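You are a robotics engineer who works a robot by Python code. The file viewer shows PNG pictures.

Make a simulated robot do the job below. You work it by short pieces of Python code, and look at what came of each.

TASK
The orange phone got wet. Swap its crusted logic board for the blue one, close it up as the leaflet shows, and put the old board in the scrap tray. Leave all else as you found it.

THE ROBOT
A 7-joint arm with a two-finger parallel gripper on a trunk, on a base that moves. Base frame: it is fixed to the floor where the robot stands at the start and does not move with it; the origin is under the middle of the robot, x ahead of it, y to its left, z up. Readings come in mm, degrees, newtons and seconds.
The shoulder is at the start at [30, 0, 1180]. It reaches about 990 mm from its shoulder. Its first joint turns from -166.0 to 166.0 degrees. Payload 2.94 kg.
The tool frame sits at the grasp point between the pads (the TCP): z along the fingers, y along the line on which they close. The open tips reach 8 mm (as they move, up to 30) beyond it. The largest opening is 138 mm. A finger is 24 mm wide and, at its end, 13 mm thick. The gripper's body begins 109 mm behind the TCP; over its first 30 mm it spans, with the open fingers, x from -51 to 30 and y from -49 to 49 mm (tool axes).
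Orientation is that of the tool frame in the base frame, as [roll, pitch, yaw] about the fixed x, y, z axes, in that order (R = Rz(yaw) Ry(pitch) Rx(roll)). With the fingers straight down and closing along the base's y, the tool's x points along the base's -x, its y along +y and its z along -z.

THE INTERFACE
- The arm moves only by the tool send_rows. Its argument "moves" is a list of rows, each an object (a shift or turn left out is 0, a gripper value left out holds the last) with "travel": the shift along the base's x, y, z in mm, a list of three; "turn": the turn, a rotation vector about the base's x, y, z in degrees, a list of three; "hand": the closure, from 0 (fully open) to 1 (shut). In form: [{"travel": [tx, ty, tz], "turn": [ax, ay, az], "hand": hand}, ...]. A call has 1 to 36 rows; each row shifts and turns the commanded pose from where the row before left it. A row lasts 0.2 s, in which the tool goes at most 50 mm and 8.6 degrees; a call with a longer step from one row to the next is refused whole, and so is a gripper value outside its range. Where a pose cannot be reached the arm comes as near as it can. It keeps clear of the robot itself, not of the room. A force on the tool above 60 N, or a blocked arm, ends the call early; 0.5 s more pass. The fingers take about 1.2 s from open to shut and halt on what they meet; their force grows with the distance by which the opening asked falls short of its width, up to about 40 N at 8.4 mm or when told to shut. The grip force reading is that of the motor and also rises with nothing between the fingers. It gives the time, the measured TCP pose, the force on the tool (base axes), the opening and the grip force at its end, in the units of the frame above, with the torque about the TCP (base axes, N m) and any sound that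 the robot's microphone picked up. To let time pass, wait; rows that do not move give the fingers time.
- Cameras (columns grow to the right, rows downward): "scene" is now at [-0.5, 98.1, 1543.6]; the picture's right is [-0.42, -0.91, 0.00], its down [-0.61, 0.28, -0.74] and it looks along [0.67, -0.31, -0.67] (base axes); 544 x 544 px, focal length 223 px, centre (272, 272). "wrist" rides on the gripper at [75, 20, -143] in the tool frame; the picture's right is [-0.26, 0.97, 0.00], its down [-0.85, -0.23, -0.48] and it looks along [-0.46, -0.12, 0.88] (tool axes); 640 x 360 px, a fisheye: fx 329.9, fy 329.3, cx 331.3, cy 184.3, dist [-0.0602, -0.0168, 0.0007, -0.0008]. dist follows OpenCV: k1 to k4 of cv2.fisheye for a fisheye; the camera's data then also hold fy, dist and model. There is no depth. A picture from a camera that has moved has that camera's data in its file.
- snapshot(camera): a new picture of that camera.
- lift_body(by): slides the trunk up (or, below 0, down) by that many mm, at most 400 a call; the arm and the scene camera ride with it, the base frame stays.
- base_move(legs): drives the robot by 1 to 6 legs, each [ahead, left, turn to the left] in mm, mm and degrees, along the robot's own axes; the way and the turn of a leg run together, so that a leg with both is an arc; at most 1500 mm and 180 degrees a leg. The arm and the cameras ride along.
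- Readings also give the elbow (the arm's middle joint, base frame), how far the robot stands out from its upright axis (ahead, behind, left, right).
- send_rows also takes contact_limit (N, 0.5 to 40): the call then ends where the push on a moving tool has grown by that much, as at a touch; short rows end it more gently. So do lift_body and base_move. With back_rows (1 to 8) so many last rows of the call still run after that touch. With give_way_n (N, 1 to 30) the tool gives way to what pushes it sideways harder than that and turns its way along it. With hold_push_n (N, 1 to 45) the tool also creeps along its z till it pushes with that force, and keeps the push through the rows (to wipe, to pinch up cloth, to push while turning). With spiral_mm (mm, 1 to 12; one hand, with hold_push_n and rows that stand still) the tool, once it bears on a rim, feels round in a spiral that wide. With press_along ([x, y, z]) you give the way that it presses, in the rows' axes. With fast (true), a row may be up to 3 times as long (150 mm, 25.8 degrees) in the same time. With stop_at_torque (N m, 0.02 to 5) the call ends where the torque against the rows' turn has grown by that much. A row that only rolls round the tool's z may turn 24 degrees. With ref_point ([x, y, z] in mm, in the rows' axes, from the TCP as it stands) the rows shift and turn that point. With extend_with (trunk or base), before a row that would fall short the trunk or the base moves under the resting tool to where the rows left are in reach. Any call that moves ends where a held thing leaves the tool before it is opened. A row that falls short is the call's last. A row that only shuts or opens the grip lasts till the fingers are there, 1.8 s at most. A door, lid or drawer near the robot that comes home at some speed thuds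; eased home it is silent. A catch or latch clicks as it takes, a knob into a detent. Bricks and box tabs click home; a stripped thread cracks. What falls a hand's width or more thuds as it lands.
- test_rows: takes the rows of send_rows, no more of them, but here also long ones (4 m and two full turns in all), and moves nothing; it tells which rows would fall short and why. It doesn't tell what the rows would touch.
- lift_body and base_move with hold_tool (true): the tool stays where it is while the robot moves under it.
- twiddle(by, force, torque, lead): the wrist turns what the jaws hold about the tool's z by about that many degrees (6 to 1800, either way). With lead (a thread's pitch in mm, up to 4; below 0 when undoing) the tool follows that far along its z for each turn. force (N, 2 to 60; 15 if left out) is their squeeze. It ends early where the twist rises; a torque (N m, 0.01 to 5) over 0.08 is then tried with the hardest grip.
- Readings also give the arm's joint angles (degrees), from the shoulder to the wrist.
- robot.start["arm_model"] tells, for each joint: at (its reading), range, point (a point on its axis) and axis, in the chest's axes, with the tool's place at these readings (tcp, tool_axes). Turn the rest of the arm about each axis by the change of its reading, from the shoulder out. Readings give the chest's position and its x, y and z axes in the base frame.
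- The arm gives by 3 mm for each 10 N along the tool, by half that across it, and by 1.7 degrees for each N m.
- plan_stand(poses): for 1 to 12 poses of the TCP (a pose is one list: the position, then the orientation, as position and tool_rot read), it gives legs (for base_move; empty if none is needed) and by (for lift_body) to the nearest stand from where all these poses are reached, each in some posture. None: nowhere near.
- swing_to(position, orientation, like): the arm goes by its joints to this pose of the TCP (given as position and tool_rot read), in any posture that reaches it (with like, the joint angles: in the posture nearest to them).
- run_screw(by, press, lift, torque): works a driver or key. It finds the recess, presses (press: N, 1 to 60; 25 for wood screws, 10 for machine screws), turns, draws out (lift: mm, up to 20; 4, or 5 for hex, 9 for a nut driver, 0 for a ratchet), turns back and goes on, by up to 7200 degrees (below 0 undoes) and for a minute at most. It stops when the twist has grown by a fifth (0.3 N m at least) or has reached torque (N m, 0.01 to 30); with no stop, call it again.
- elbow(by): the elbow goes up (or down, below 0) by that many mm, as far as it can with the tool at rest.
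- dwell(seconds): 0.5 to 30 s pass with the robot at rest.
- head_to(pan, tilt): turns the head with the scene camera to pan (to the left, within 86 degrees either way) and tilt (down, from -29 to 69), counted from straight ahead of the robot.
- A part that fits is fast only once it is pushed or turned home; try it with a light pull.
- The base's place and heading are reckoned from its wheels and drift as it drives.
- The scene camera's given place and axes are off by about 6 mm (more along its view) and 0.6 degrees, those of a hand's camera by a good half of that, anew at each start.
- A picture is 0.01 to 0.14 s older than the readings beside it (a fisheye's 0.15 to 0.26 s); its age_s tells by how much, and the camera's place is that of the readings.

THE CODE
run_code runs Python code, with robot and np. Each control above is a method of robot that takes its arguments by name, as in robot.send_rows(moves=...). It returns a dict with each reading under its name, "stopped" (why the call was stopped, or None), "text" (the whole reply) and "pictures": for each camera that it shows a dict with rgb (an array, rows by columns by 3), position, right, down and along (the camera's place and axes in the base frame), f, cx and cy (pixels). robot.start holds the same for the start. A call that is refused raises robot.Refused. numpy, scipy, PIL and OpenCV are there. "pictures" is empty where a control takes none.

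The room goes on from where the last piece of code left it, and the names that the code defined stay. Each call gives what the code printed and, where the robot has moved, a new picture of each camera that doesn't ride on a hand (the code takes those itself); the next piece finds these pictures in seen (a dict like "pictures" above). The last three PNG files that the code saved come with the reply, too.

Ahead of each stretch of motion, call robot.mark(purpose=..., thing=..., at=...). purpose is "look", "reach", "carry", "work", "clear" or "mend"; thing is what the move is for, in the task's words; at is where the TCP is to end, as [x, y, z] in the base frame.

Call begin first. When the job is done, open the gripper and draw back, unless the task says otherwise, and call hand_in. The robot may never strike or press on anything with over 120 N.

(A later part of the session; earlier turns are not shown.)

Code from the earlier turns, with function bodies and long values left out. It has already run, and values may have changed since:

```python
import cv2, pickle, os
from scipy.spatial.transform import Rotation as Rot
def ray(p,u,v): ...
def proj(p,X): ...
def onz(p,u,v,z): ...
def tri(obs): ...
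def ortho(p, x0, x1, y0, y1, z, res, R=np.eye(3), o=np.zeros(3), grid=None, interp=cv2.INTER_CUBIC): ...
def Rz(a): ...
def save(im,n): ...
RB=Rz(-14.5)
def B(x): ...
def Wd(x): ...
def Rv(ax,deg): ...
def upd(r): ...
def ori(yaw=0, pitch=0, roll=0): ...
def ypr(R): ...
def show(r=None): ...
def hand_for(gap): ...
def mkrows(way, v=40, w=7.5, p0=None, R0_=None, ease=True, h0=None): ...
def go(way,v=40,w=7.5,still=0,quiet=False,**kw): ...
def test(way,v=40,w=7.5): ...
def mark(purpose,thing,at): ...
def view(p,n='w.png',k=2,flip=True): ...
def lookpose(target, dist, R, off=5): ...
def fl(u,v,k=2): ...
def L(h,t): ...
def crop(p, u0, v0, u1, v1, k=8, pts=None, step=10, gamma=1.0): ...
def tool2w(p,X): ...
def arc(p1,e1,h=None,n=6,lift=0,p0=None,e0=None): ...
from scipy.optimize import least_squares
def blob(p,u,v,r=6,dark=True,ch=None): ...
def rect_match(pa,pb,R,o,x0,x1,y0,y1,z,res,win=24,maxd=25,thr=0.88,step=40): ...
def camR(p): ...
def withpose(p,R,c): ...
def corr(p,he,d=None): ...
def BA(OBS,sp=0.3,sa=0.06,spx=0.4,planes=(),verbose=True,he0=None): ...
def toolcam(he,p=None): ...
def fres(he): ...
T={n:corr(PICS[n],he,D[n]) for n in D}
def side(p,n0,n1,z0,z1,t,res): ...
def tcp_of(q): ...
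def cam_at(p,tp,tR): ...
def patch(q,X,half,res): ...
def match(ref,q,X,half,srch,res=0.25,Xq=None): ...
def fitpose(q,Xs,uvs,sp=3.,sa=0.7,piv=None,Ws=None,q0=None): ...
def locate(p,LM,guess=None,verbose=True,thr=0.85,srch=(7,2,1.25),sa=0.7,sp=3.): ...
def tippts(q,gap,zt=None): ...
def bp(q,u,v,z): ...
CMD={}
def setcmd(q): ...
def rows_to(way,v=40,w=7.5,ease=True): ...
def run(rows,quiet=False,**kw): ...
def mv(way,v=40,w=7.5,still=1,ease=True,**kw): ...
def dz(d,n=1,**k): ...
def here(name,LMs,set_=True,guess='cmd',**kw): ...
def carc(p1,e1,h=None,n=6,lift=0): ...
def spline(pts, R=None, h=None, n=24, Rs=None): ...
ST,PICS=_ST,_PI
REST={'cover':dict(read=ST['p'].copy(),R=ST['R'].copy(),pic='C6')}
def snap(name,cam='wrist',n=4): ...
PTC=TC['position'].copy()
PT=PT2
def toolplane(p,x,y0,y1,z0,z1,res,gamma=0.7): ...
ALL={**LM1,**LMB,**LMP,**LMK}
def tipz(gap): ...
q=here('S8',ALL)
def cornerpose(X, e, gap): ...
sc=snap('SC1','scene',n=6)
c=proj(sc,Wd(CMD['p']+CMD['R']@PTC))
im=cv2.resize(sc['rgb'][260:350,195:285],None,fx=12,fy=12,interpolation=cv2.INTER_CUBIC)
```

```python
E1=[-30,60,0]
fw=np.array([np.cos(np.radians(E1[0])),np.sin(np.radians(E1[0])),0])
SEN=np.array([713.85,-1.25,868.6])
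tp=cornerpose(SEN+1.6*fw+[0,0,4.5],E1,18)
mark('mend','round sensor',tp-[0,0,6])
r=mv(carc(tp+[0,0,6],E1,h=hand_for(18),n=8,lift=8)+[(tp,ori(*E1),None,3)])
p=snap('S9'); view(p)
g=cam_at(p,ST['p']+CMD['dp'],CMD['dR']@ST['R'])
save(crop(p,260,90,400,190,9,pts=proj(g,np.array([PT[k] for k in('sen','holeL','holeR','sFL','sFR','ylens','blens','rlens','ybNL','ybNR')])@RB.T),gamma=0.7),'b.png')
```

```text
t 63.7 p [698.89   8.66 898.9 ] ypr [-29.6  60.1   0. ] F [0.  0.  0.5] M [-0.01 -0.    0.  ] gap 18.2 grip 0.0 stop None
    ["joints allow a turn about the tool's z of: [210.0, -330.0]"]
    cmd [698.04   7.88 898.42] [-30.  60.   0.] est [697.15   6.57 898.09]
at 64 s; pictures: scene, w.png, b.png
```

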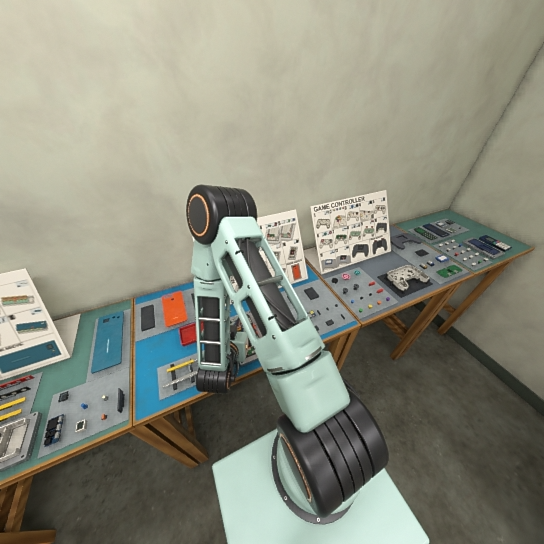

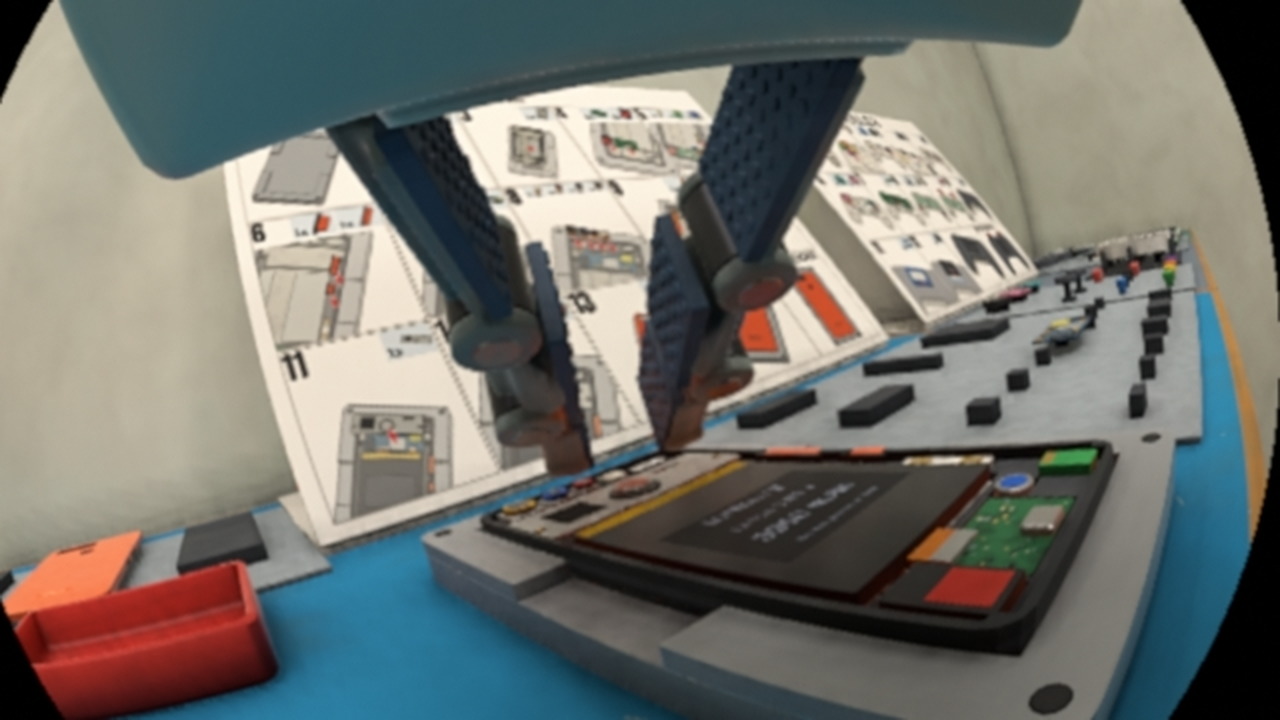

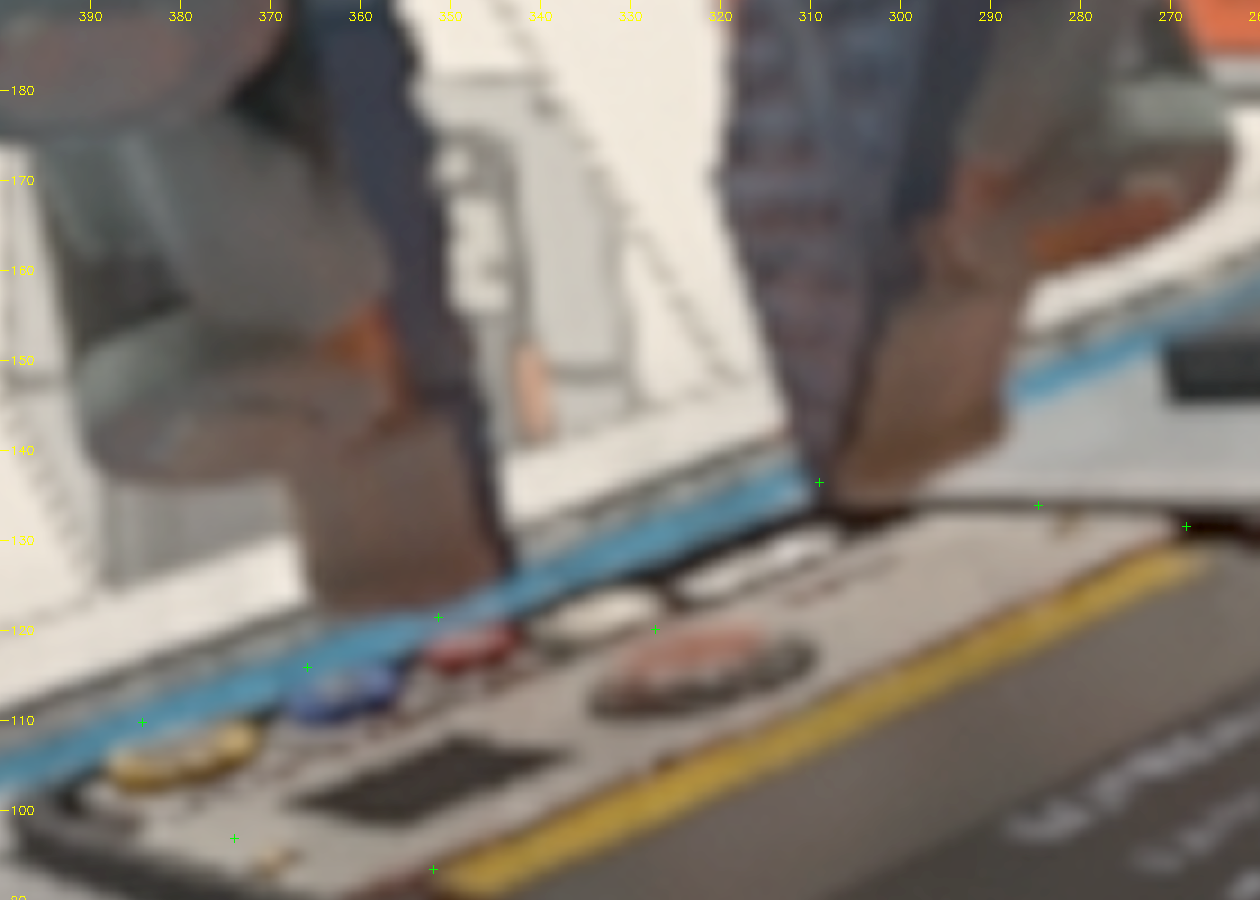

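```python
def locate_pts(p,obs,g,sa=1.0,sp=4.,verbose=True):
    Xs=[PT[k] if isinstance(k,str) else np.array(k) for k in obs]; uv=list(obs.values())
    q=g
    sh=np.median([np.array(u)-proj(g,Wd(X)) for u,X in zip(uv,Xs)],0)
    R=camR(g);c=g['position']; piv=Wd(tcp_of(g)[0]); Xw=np.array(Xs)@RB.T
    def mk(x):
        dR=Rot.from_rotvec(np.radians(x[:3])).as_matrix(); return withpose(p,dR@R,piv+dR@(c-piv)+x[3:])
    res=lambda x: np.concatenate([((proj(mk(x),Xw)-np.array(uv))/0.35).ravel(),x[:3]/sa,x[3:]/sp])
    sol=least_squares(res,least_squares(res,np.zeros(6)).x,loss='soft_l1'); q=mk(sol.x)
    q['true_p'],q['true_R']=tcp_of(q); q['obs']=dict(obs)
    if verbose: print('true',q['true_p'],ypr(q['true_R']),'minus read',q['true_p']-p['tp'],'res',{str(k):(proj(q,Wd(X))-u).round(1).tolist() for k,X,u in zip(obs,Xs,uv)})
    return q
def corner(q,gap=None,sx=1):
    gap=q['gap'] if gap is None else gap; return q['true_p']+q['true_R']@np.array([12*sx,0,tipz(gap)])
p=PICS['S9']
q=locate_pts(p,dict(sen=(323.3,118),holeL=(369.8,94.6),holeR=(281.3,132),ylens=(380,106.8),blens=(362,113.7),rlens=(347.6,118.8),sFL=blob(p,*fl(443,533),4),sNR=blob(p,*fl(1151,437),6),sNL=blob(p,*fl(1051,699),13),byel=fl(1058,327),wcam=(333.7,122),sqNL=(357.5,98.3),sqFL=(368,100.6),sqNR=(336.3,105.5),sqFR=(348.5,108.2)),g)
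T['S9']=q; print(corner(q),SEN+1.6*fw)
```

```text
true [697.45   8.57 900.12] [-29.88  60.4   -0.24] minus read [-1.44 -0.1   1.22] res {'sen': [-0.0, -0.3], 'holeL': [-0.4, -0.2], 'holeR': [0.1, -0.4], 'ylens': [0.2, 0.6], 'blens': [0.1, -0.2], 'rlens': [0.1, 0.4], 'sFL': [-0.1, 0.1], 'sNR': [-0.1, -0.5], 'sNL': [0.0, 0.3], 'byel': [-2.1, 1.6], 'wcam': [0.1, -0.4], 'sqNL': [-1.8, -0.8], 'sqFL': [1.2, -0.2], 'sqNR': [-0.4, 0.9], 'sqFR': [1.0, 0.5]}
[714.76  -1.53 874.93] [715.24  -2.05 868.6 ]
at 64 s; pictures: none, as the robot has not moved
```

```python
setcmd(q)
tp=cornerpose([715.24,-2.05,869.3],E1,18.2)
r=run(rows_to([(tp,ori(*E1))],v=2)+dz(-5.6,8),contact_limit=2.5)
p=snap('S10')
g=cam_at(p,ST['p']+CMD['dp'],CMD['dR']@ST['R'])
q9=T['S9']
LM9={k:(q9,PT[k],h) for k,h in(('sFL',4),('sNL',4),('sNR',5),('ylens',6),('holeL',4),('sqNL',5),('gNL',5),('gFL',5))}
for k,uv,z,h in(('spk',fl(970,587),866.6,8),('usb',fl(1042,517),866.3,7),('vib',fl(1014,481),866,7),('grn',fl(1070,461),866.5,9),('flx',fl(940,545),865.6,8),('tx1',fl(800,515),867.2,12),('tx2',fl(720,520),867.2,10)):
    LM9[k]=(q9,bp(q9,*uv,z),h)
q=locate(p,LM9,guess=g,srch=(9,3,2),thr=0.8);T['S10']=q;print(corner(q),list(q['obs']))
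save(crop(p,270,95,380,170,11,gamma=0.7),'b.png')
```

```text
t 65.9 p [700.4    8.43 892.9 ] ypr [-29.5  59.5  -0.2] F [ 1.05 -0.86  0.4 ] M [ 0.01 -0.01 -0.01] gap 18.2 grip 0.0 stop stopped in row 8: the force on the tool changed by as much as was asked; the commanded pose now lies on the row's line, as far along as the tool got
    ["joints allow a turn about the tool's z of: [210.0, -330.0]", "stopped in row 8: the force on the tool changed by as much as was asked; the commanded pose now lies on the row's line, as far along as the tool got"]
    cmd [698.96   8.34 894.12] [-29.78  59.8   -0.44] est [698.96   8.34 894.12]
true [697.82   7.63 891.67] [-29.65  60.18  -0.25] | minus read [-2.57 -0.81 -1.23] [-0.15  0.68 -0.05] | n 14 med 0.23 bad [] sd [0.11 0.05 0.08 0.06 0.11 0.07]
[715.09  -2.35 866.41] ['sFL', 'sNR', 'ylens', 'holeL', 'sqNL', 'gNL', 'gFL', 'spk', 'usb', 'vib', 'grn', 'flx', 'tx1', 'tx2']
at 66 s; pictures: scene, b.png
```

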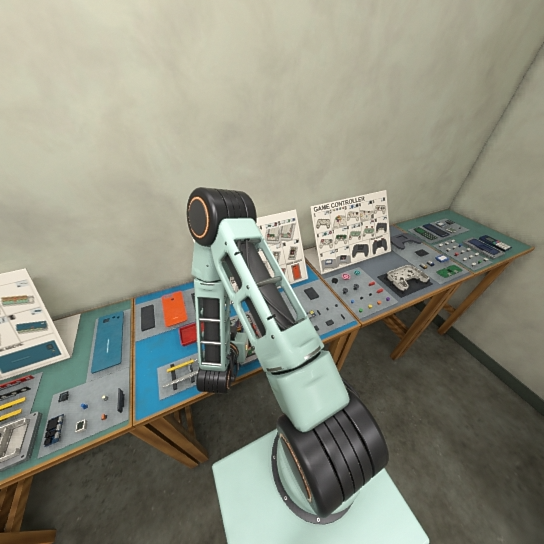

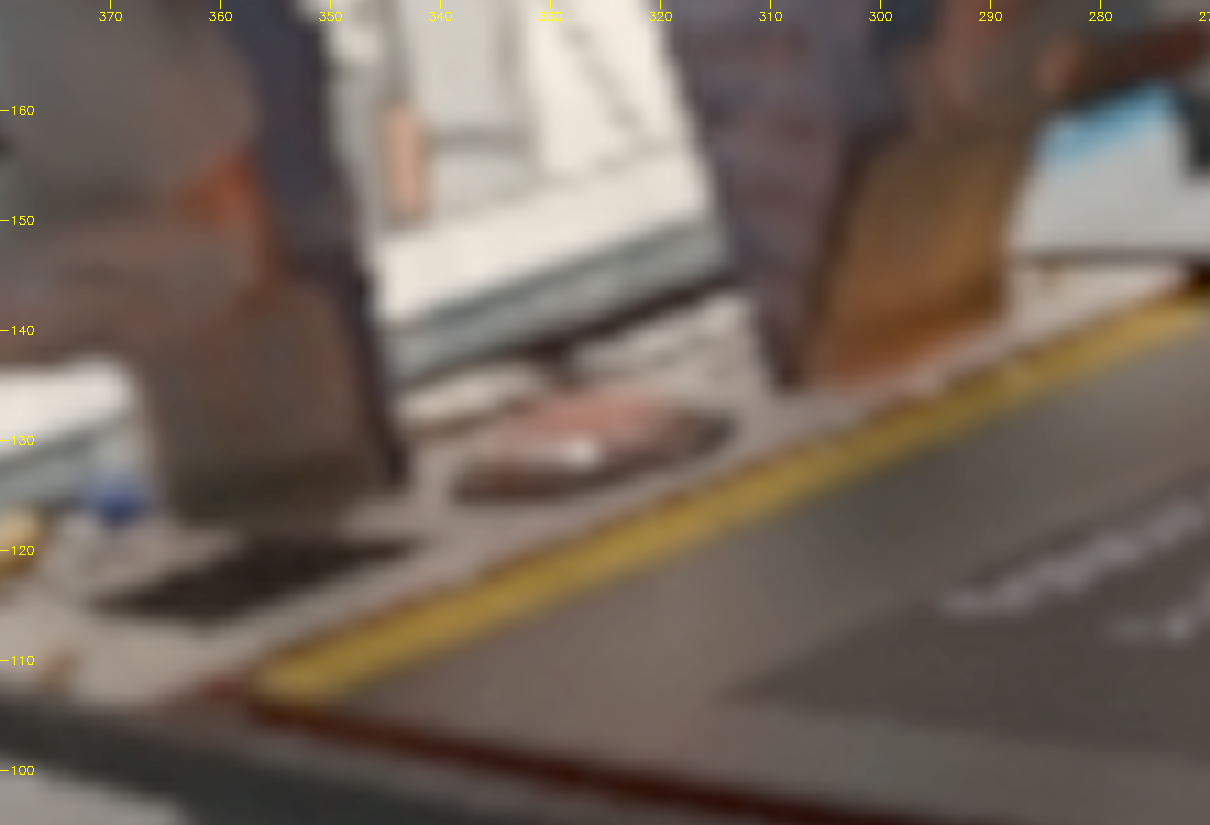

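```python
r=run([{'travel':[0,0,-0.6]},{'hand':hand_for(8.5)}])
q=here('S11',LM9,set_=False,thr=0.8);print(corner(q))
save(crop(q,270,95,380,170,11,gamma=0.7),'b.png')
```

```text
t 66.6 p [700.69   8.51 893.1 ] ypr [-29.6  59.8  -0. ] F [0.87 0.64 3.8 ] M [-0.02 -0.05  0.03] gap 11.3 grip 9.6 stop None
    ["joints allow a turn about the tool's z of: [210.0, -330.0]"]
    cmd [698.96   8.34 893.52] [-29.78  59.8   -0.44] est [699.25   8.41 894.32]
true [698.21   7.99 891.79] [-29.65  60.34  -0.28] | minus read [-2.48 -0.52 -1.31] [-0.05  0.54 -0.28] | n 14 med 0.33 bad ['sNR', 'sqNL', 'gNL'] sd [0.12 0.05 0.09 0.06 0.15 0.07]
[715.18  -1.84 866.81]
at 67 s; pictures: scene, b.png
```

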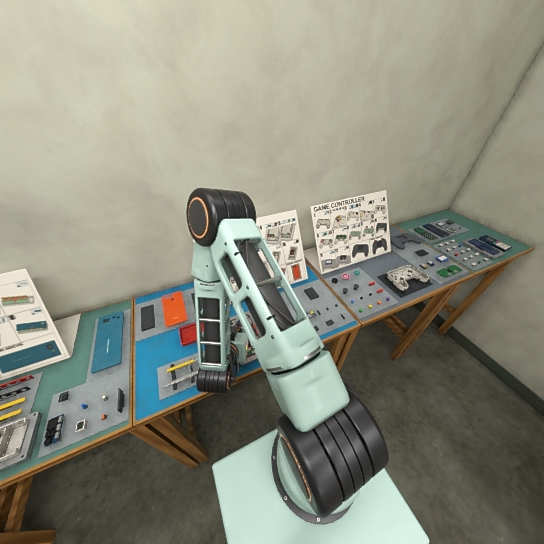

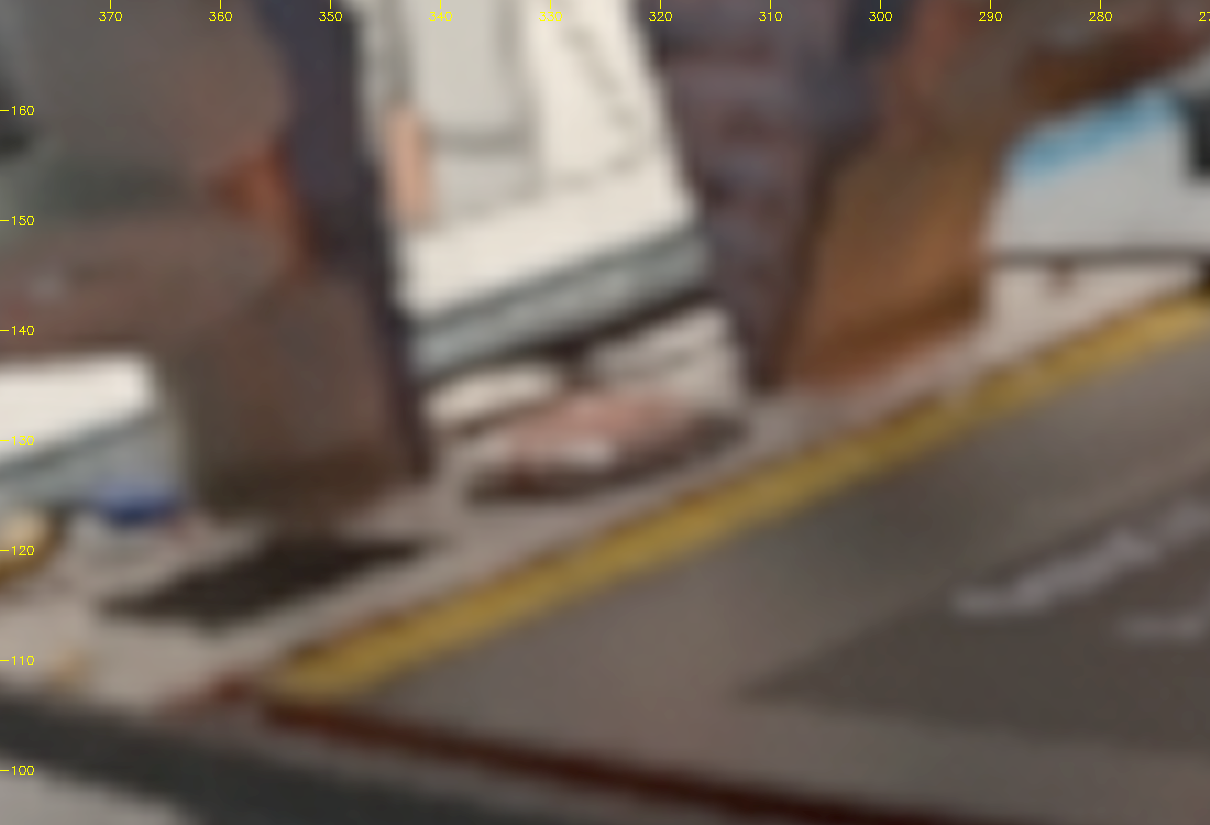

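```python
upd(robot.dwell(seconds=0.6));show()
q=here('S12',LM9,set_=False,thr=0.8);print(corner(q))
save(crop(q,270,95,380,170,11,gamma=0.7),'b.png')
```

```text
t 67.2 p [700.69   8.51 893.1 ] ypr [-29.6  59.8  -0.1] F [0.36 0.61 4.  ] M [-0.01 -0.04  0.  ] gap 11.3 grip 9.3 stop None
    ['mean force: [0.67, -0.2, 3.74]']
true [698.42   7.93 891.93] [-29.61  60.45  -0.26] | minus read [-2.27 -0.58 -1.17] [-0.01  0.65 -0.16] | n 13 med 0.32 bad ['sNR', 'gNL'] sd [0.12 0.05 0.1  0.06 0.15 0.08]
[715.45  -1.9  866.99]
at 67 s; pictures: scene, b.png
```

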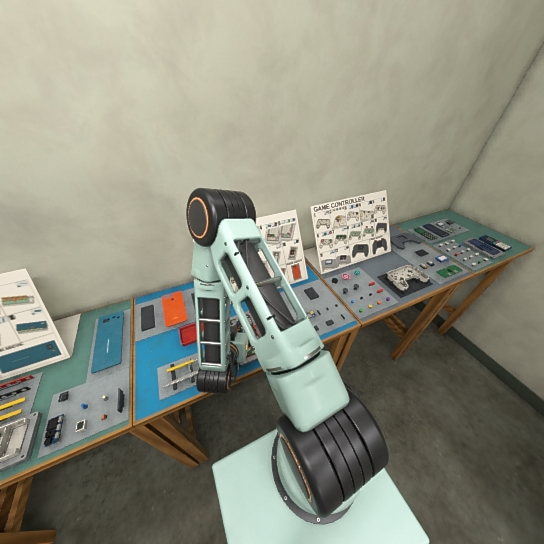

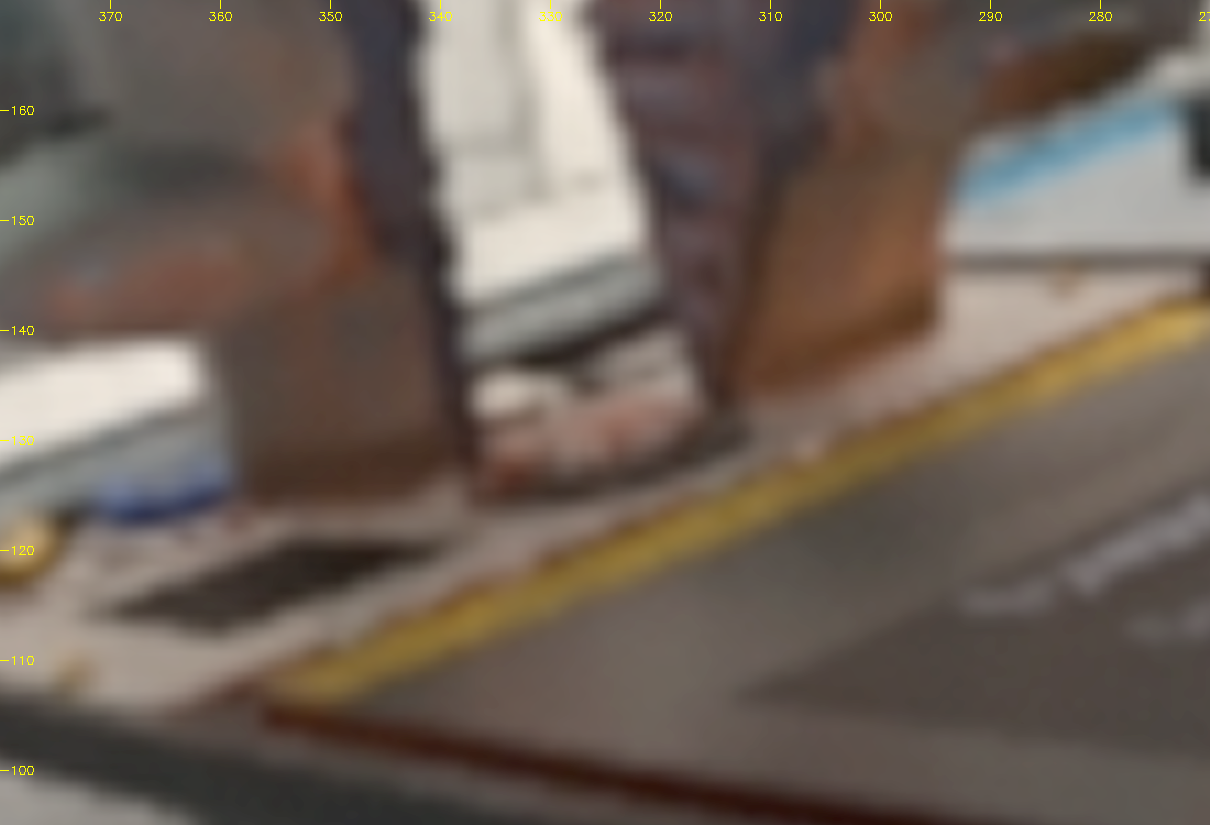

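```python
setcmd(T['S10']);CMD['p']=CMD['p']+[0,0,-0.6]
mark('work','round sensor',CMD['p']+[0,0,8])
r=run(dz(4,8)+dz(4,4)+[{},{}],contact_limit=20)
q=here('S13',LM9,thr=0.8);print(corner(q))
save(crop(q,270,95,380,170,11,gamma=0.7),'b.png')
```

```text
t 70.2 p [698.78   7.91 898.9 ] ypr [-29.6  59.6  -0.1] F [ 0.03 -0.92  1.  ] M [0.02 0.01 0.  ] gap 11.3 grip 8.8 stop None
    ['mean force: [0.22, -0.01, 0.29]', "joints allow a turn about the tool's z of: [210.0, -330.0]"]
    cmd [697.82   7.63 899.07] [-29.65  60.18  -0.25] est [696.2    7.1  897.67]
true [697.62   7.71 898.42] [-29.54  60.18  -0.43] | minus read [-1.15 -0.2  -0.48] [ 0.06  0.58 -0.33] | n 14 med 0.16 bad ['sNR'] sd [0.09 0.05 0.08 0.06 0.1  0.06]
[714.52  -2.11 873.39]
at 70 s; pictures: scene, b.png
```

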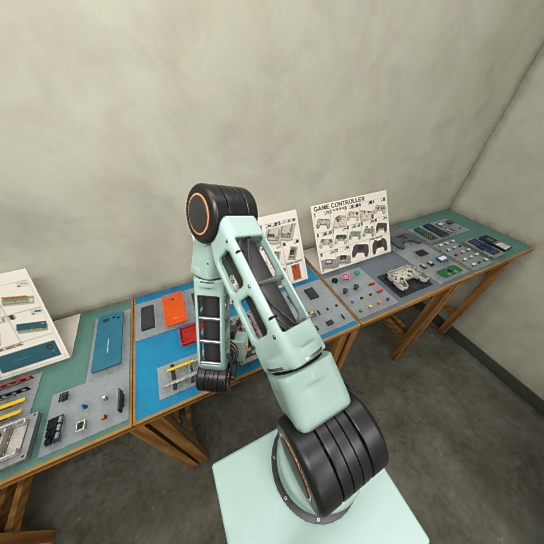

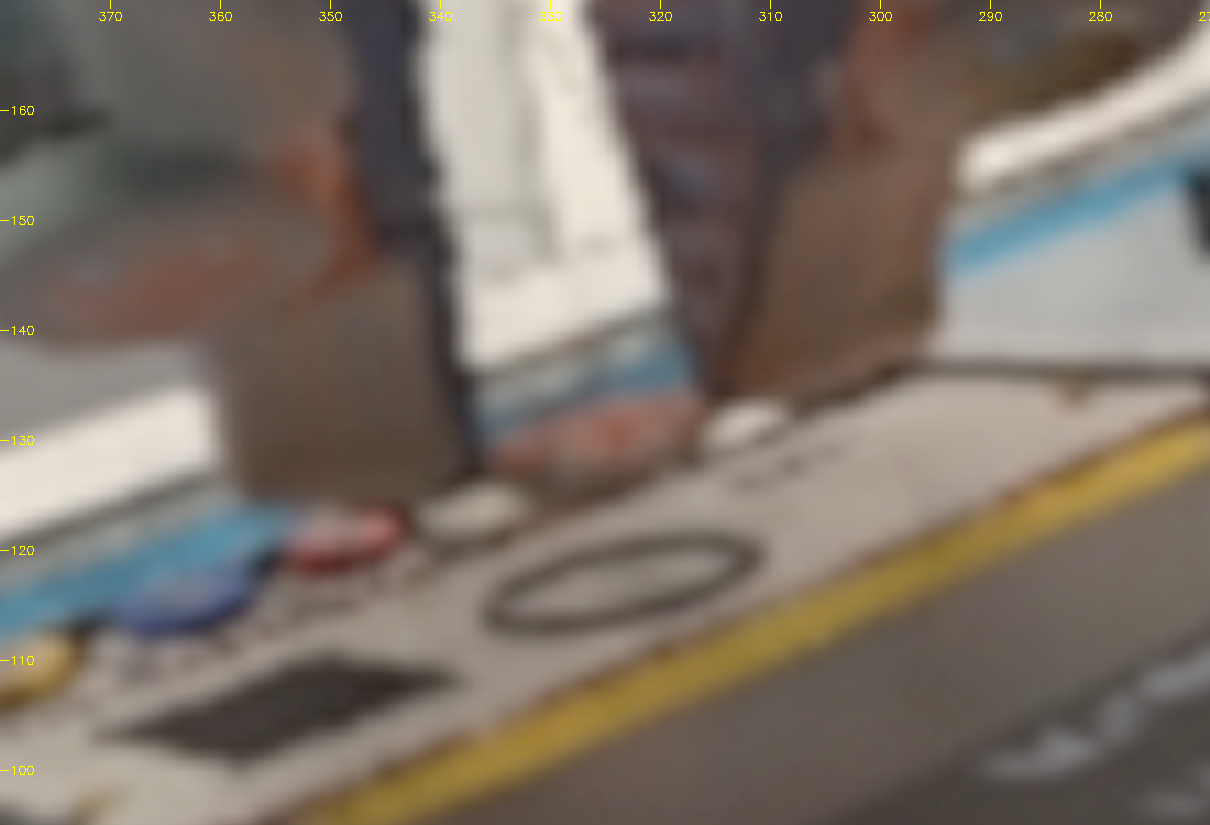

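```python
REST['sensor_pick']=dict(pic='S12',E=E1)
a=ortho(T['S8'],570,800,-260,-85,858.5,0.3,RB,grid=10); b=ortho(T['O2'],570,800,-260,-85,858.5,0.3,RB,grid=10)
save(np.hstack([a,b]),'a.png')
```

```text
at 70 s; pictures: a.png
```

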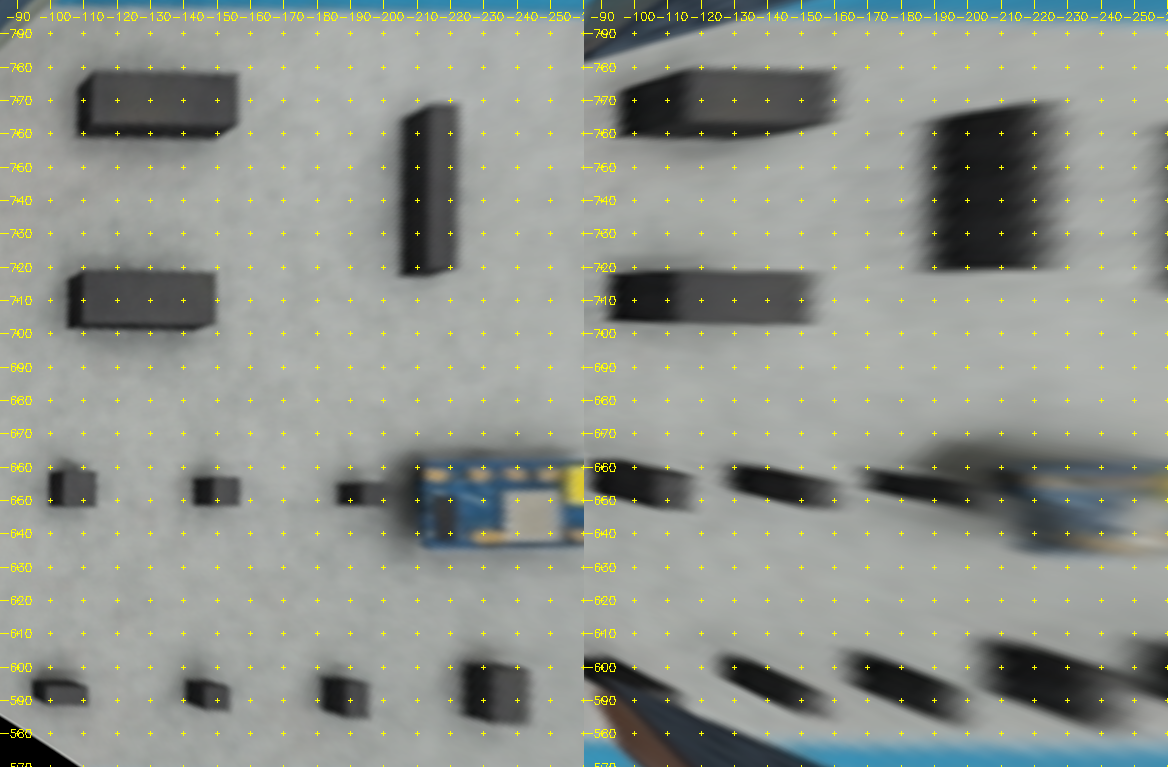

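```python
def fwd(e): return np.array([np.cos(np.radians(e[0])),np.sin(np.radians(e[0])),0])
E2=[-50,60,0]
RA=np.array([710.3,-129.2,859.5])
tp=cornerpose(RA+1.6*fwd(E2)+[0,0,6],E2,11.3)
way=spline([CMD['p']+[0,0,22],tp+[0,0,32],tp],R=E2)
rows=rows_to(way,v=30);print(robot.test_rows(moves=rows+dz(-8))['text'])
mark('carry','round sensor',tp-[0,0,6])
r=run(rows+[{},{}])
p=snap('S14');view(p)
g=cam_at(p,ST['p']+CMD['dp'],CMD['dR']@ST['R'])
RAc=np.array([[718.4,-109.3,859.5],[702.4,-109.5,859.5],[718.2,-149,859.5],[702.2,-149.2,859.5]])
save(crop(p,260,80,400,170,9,pts=proj(g,RAc@RB.T),gamma=0.7),'b.png')
```

```text
every row is in reach
t 71.9 p [ 698.47 -116.32  889.9 ] ypr [-49.7  59.4   0.1] F [ 0.68 -0.24  0.3 ] M [ 0.03 -0.   -0.02] gap 11.3 grip 8.9 stop None
    ['mean force: [0.07, -1.07, -0.13]', "joints allow a turn about the tool's z of: [210.0, -340.0]"]
    cmd [ 698.82 -115.52  890.59] [-50.  60.  -0.] est [ 697.32 -116.52  889.42]
at 72 s; pictures: scene, w.png, b.png
```

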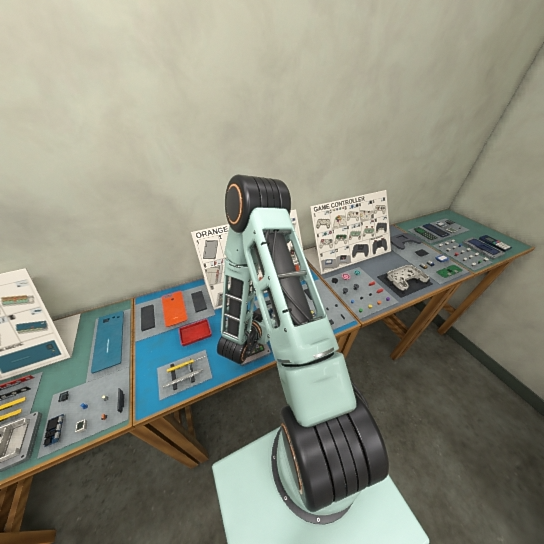

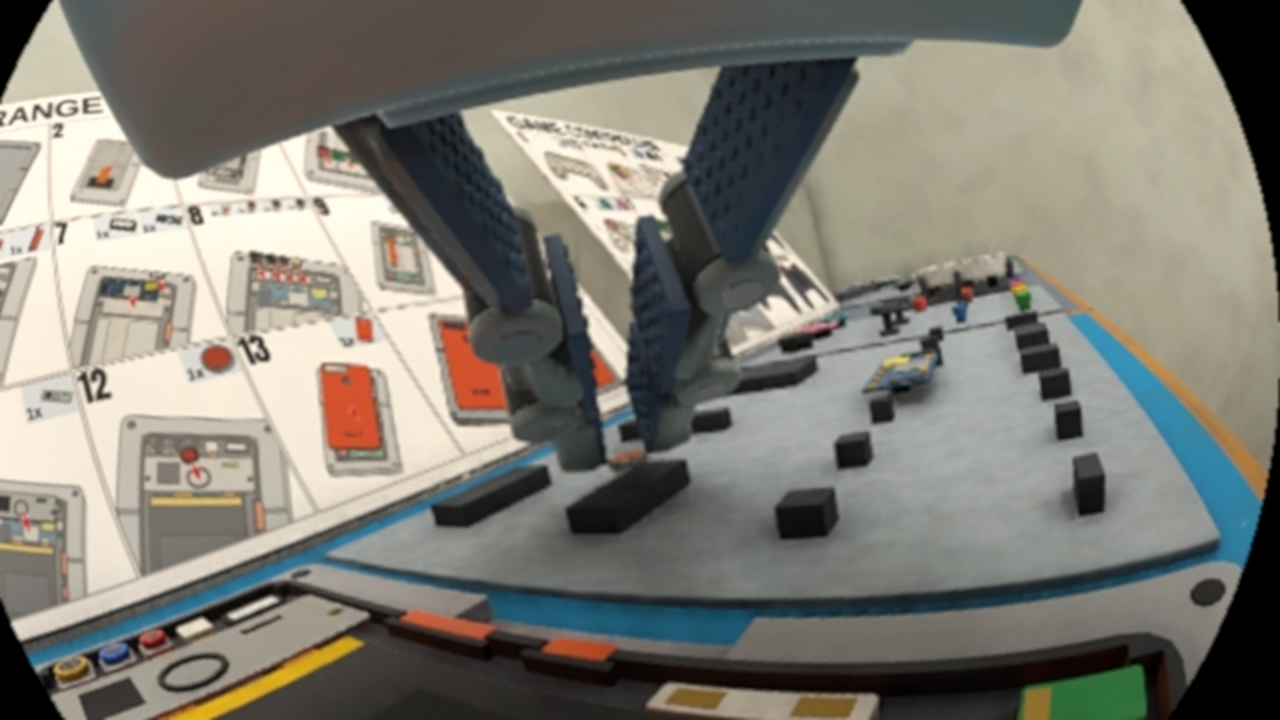

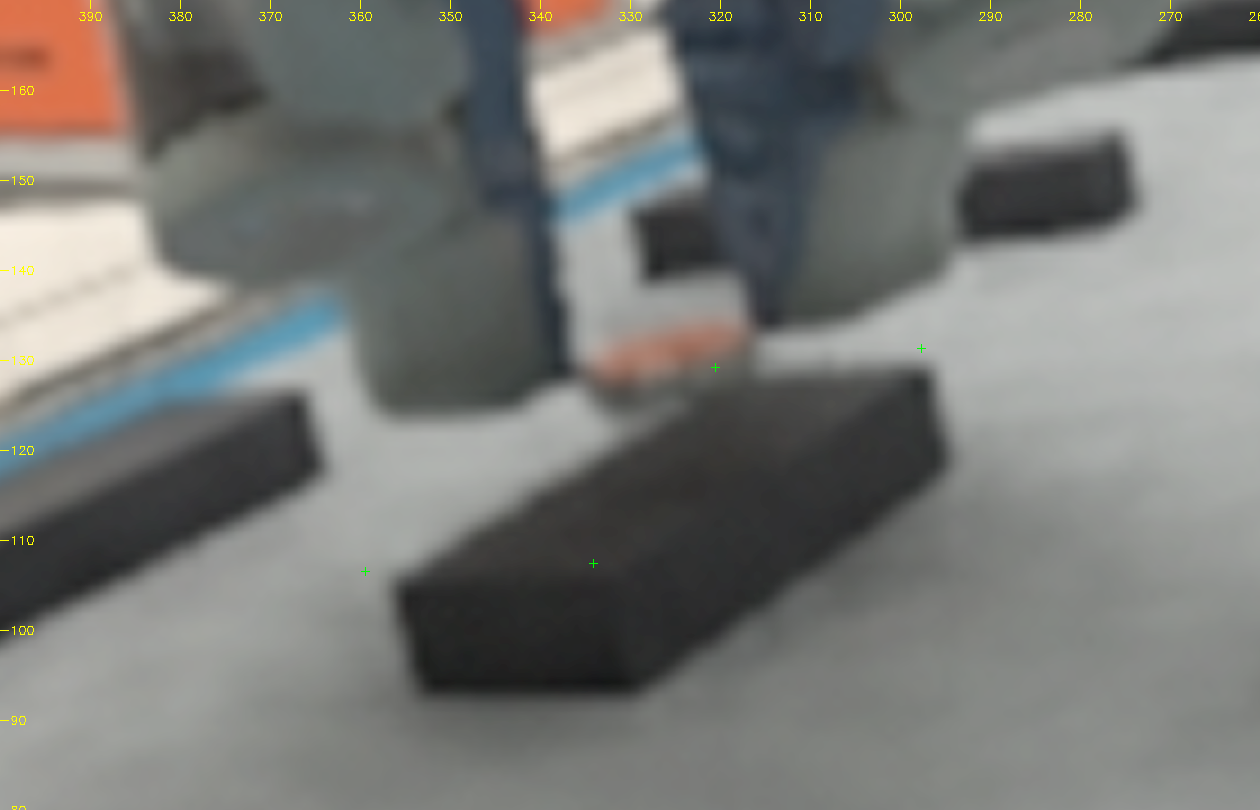

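```python
p=PICS['S14']
q=locate_pts(p,{'sFR':blob(p,*fl(300,573),6),'sNR':blob(p,*fl(1208,592),10),'matFL':fl(326,555),'matNL':fl(1220,539),'ylens':fl(71,666),'blens':fl(115,651),'rlens':fl(152,637),'holeR':fl(335,610),'wcam':fl(195,626),'ear':fl(252,607)},g)
T['S14']=q;print(corner(q))
print([bp(q,*uv,859.5) for uv in((356.3,105.6),(332,105.8),(296.7,129.3),(319,127.5))])
for a,b in (((356.3,105.6),0),((332,105.8),1),((296.7,129.3),3)):
    X,e=tri([(q,*a),(T['S8'],*proj(T['S8'],Wd(RAc[b])))]);print(B(X),e)
save(crop(p,420,0,640,95,6,gamma=0.7),'a.png')
```

```text
true [ 698.17 -115.34  890.16] [-50.49  59.39   0.75] minus read [-0.3   0.98  0.26] res {'sFR': [-2.2, 6.5], 'sNR': [-0.0, 0.3], 'matFL': [-1.1, 0.3], 'matNL': [0.4, -0.2], 'ylens': [0.2, 0.0], 'blens': [0.4, -0.2], 'rlens': [-0.1, 0.6], 'holeR': [0.4, -0.2], 'wcam': [0.4, -1.1], 'ear': [-0.5, -0.6]}
[ 710.68 -129.9   864.86]
[array([ 717.65, -108.26,  859.5 ]), array([ 701.9 , -107.69,  859.5 ]), array([ 700.71, -144.34,  859.5 ]), array([ 716.16, -144.54,  859.5 ])]
[ 718.62 -109.5   859.08] [0.2, 0.1]
[ 702.81 -109.53  858.99] [0.8, 0.5]
[ 703.09 -149.84  858.19] [1.2, 0.8]
at 72 s; pictures: a.png
```

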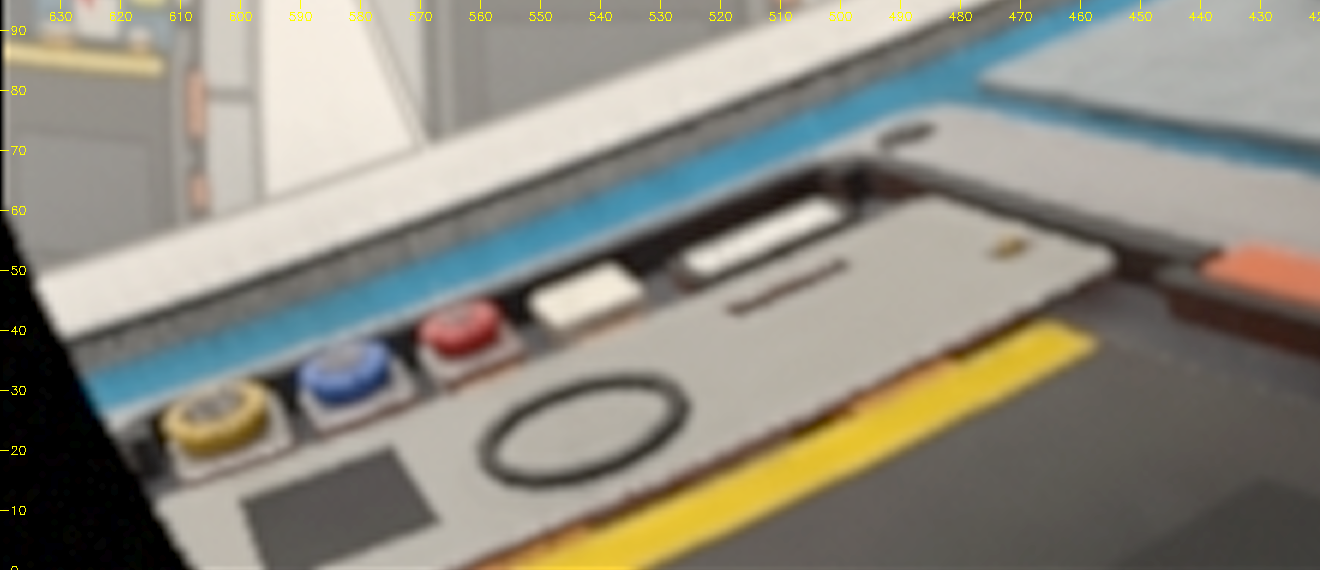

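```python
setcmd(q)
r=run(dz(-3,2)+dz(-5.6,8),contact_limit=2.5)
r=run([{},{}],quiet=True)
p=snap('S15')
save(crop(p,260,80,400,170,9,gamma=0.7),'b.png')
```

```text
t 74.2 p [ 700.46 -115.6   885.4 ] ypr [-49.7  59.4   0.1] F [ 0.76 -0.94  0.4 ] M [-0.03 -0.03  0.  ] gap 11.3 grip 9.6 stop stopped in row 9: the force on the tool changed by as much as was asked; the commanded pose now lies on the row's line, as far along as the tool got
    ["joints allow a turn about the tool's z of: [210.0, -340.0]", "stopped in row 9: the force on the tool changed by as much as was asked; the commanded pose now lies on the row's line, as far along as the tool got"]
    cmd [ 700.15 -114.62  885.66] [-50.49  59.39   0.75] est [ 700.15 -114.62  885.66]
at 75 s; pictures: scene, b.png
```

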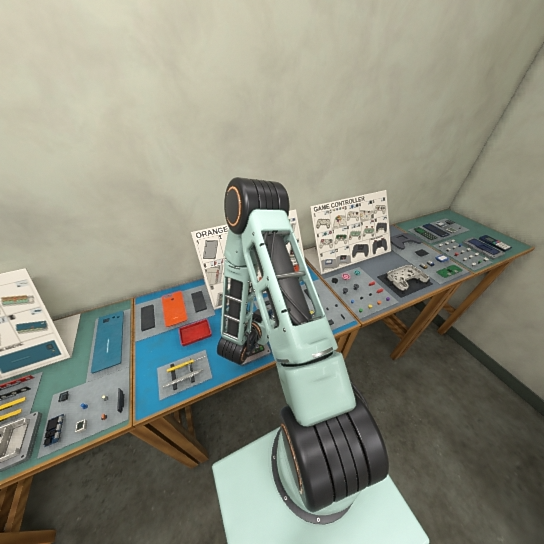

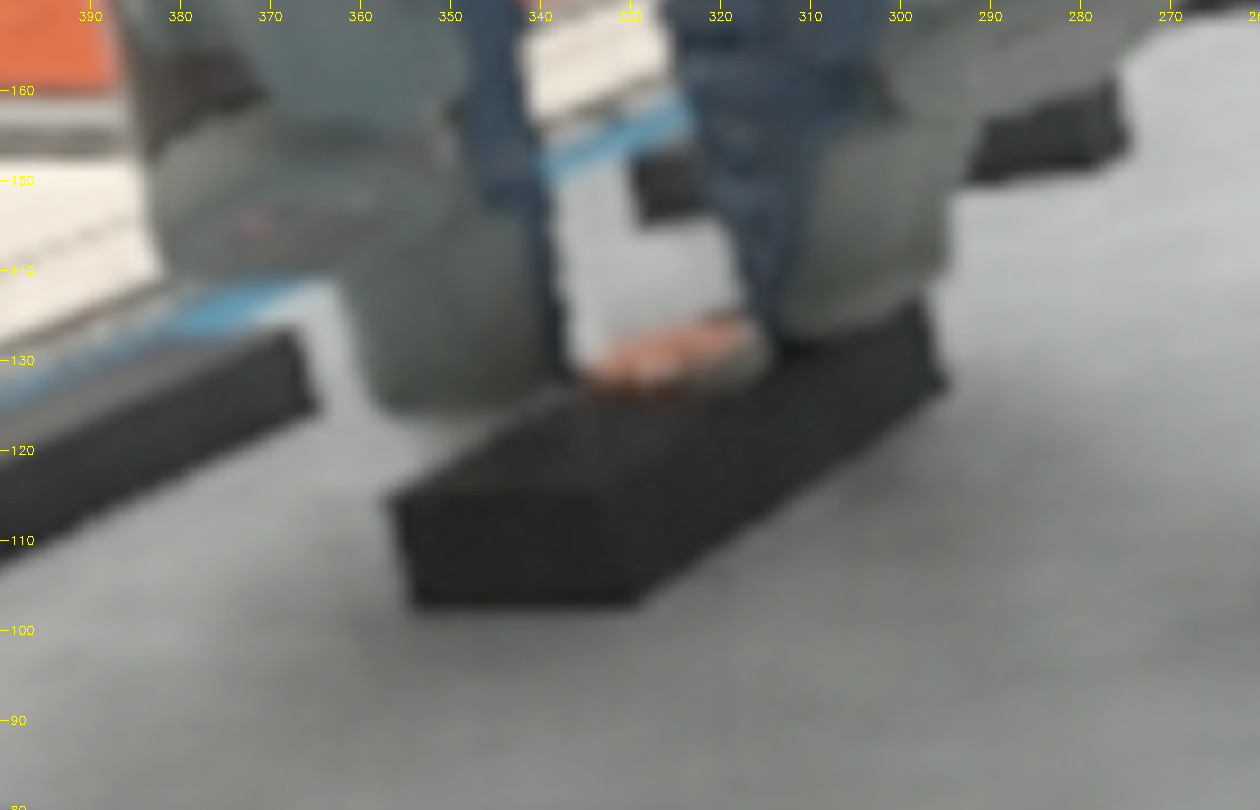

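```python
REST['sensor']=dict(read=ST['p'].copy(),R=ST['R'].copy(),cmd=CMD['p'].copy(),E=E2,pic='S15')
mark('clear','round sensor',CMD['p']+[0,0,10])
r=run([{'hand':hand_for(18)},{}]+dz(10,2)+[{},{}],quiet=True)
p=snap('S16');T['S16']=cam_at(p,ST['p']+CMD['dp'],CMD['dR']@ST['R'])
save(crop(p,260,80,400,170,9,gamma=0.7),'b.png')
def gam(im,g=0.55): return (255*(im/255.)**g).astype(np.uint8)
def orthog(q,x0,x1,y0,y1,z,res,grid=5,g=0.6):
    q2=dict(q);q2['rgb']=gam(q['rgb'],g); return ortho(q2,x0,x1,y0,y1,z,res,RB,grid=grid)
save(np.hstack([orthog(T['O1'],680,750,-45,-10,866.4,0.075),orthog(T['S14'],680,750,-45,-10,866.4,0.075),orthog(T['O2'],680,750,-45,-10,866.4,0.075)]),'a.png')
save(np.hstack([orthog(T['O1'],680,750,10,42,866.4,0.075),orthog(T['S8'],680,750,10,42,866.4,0.075),orthog(T['O2'],680,750,10,42,866.4,0.075)]),'c.png')
```

```text
at 76 s; pictures: scene, b.png, a.png, c.png
```

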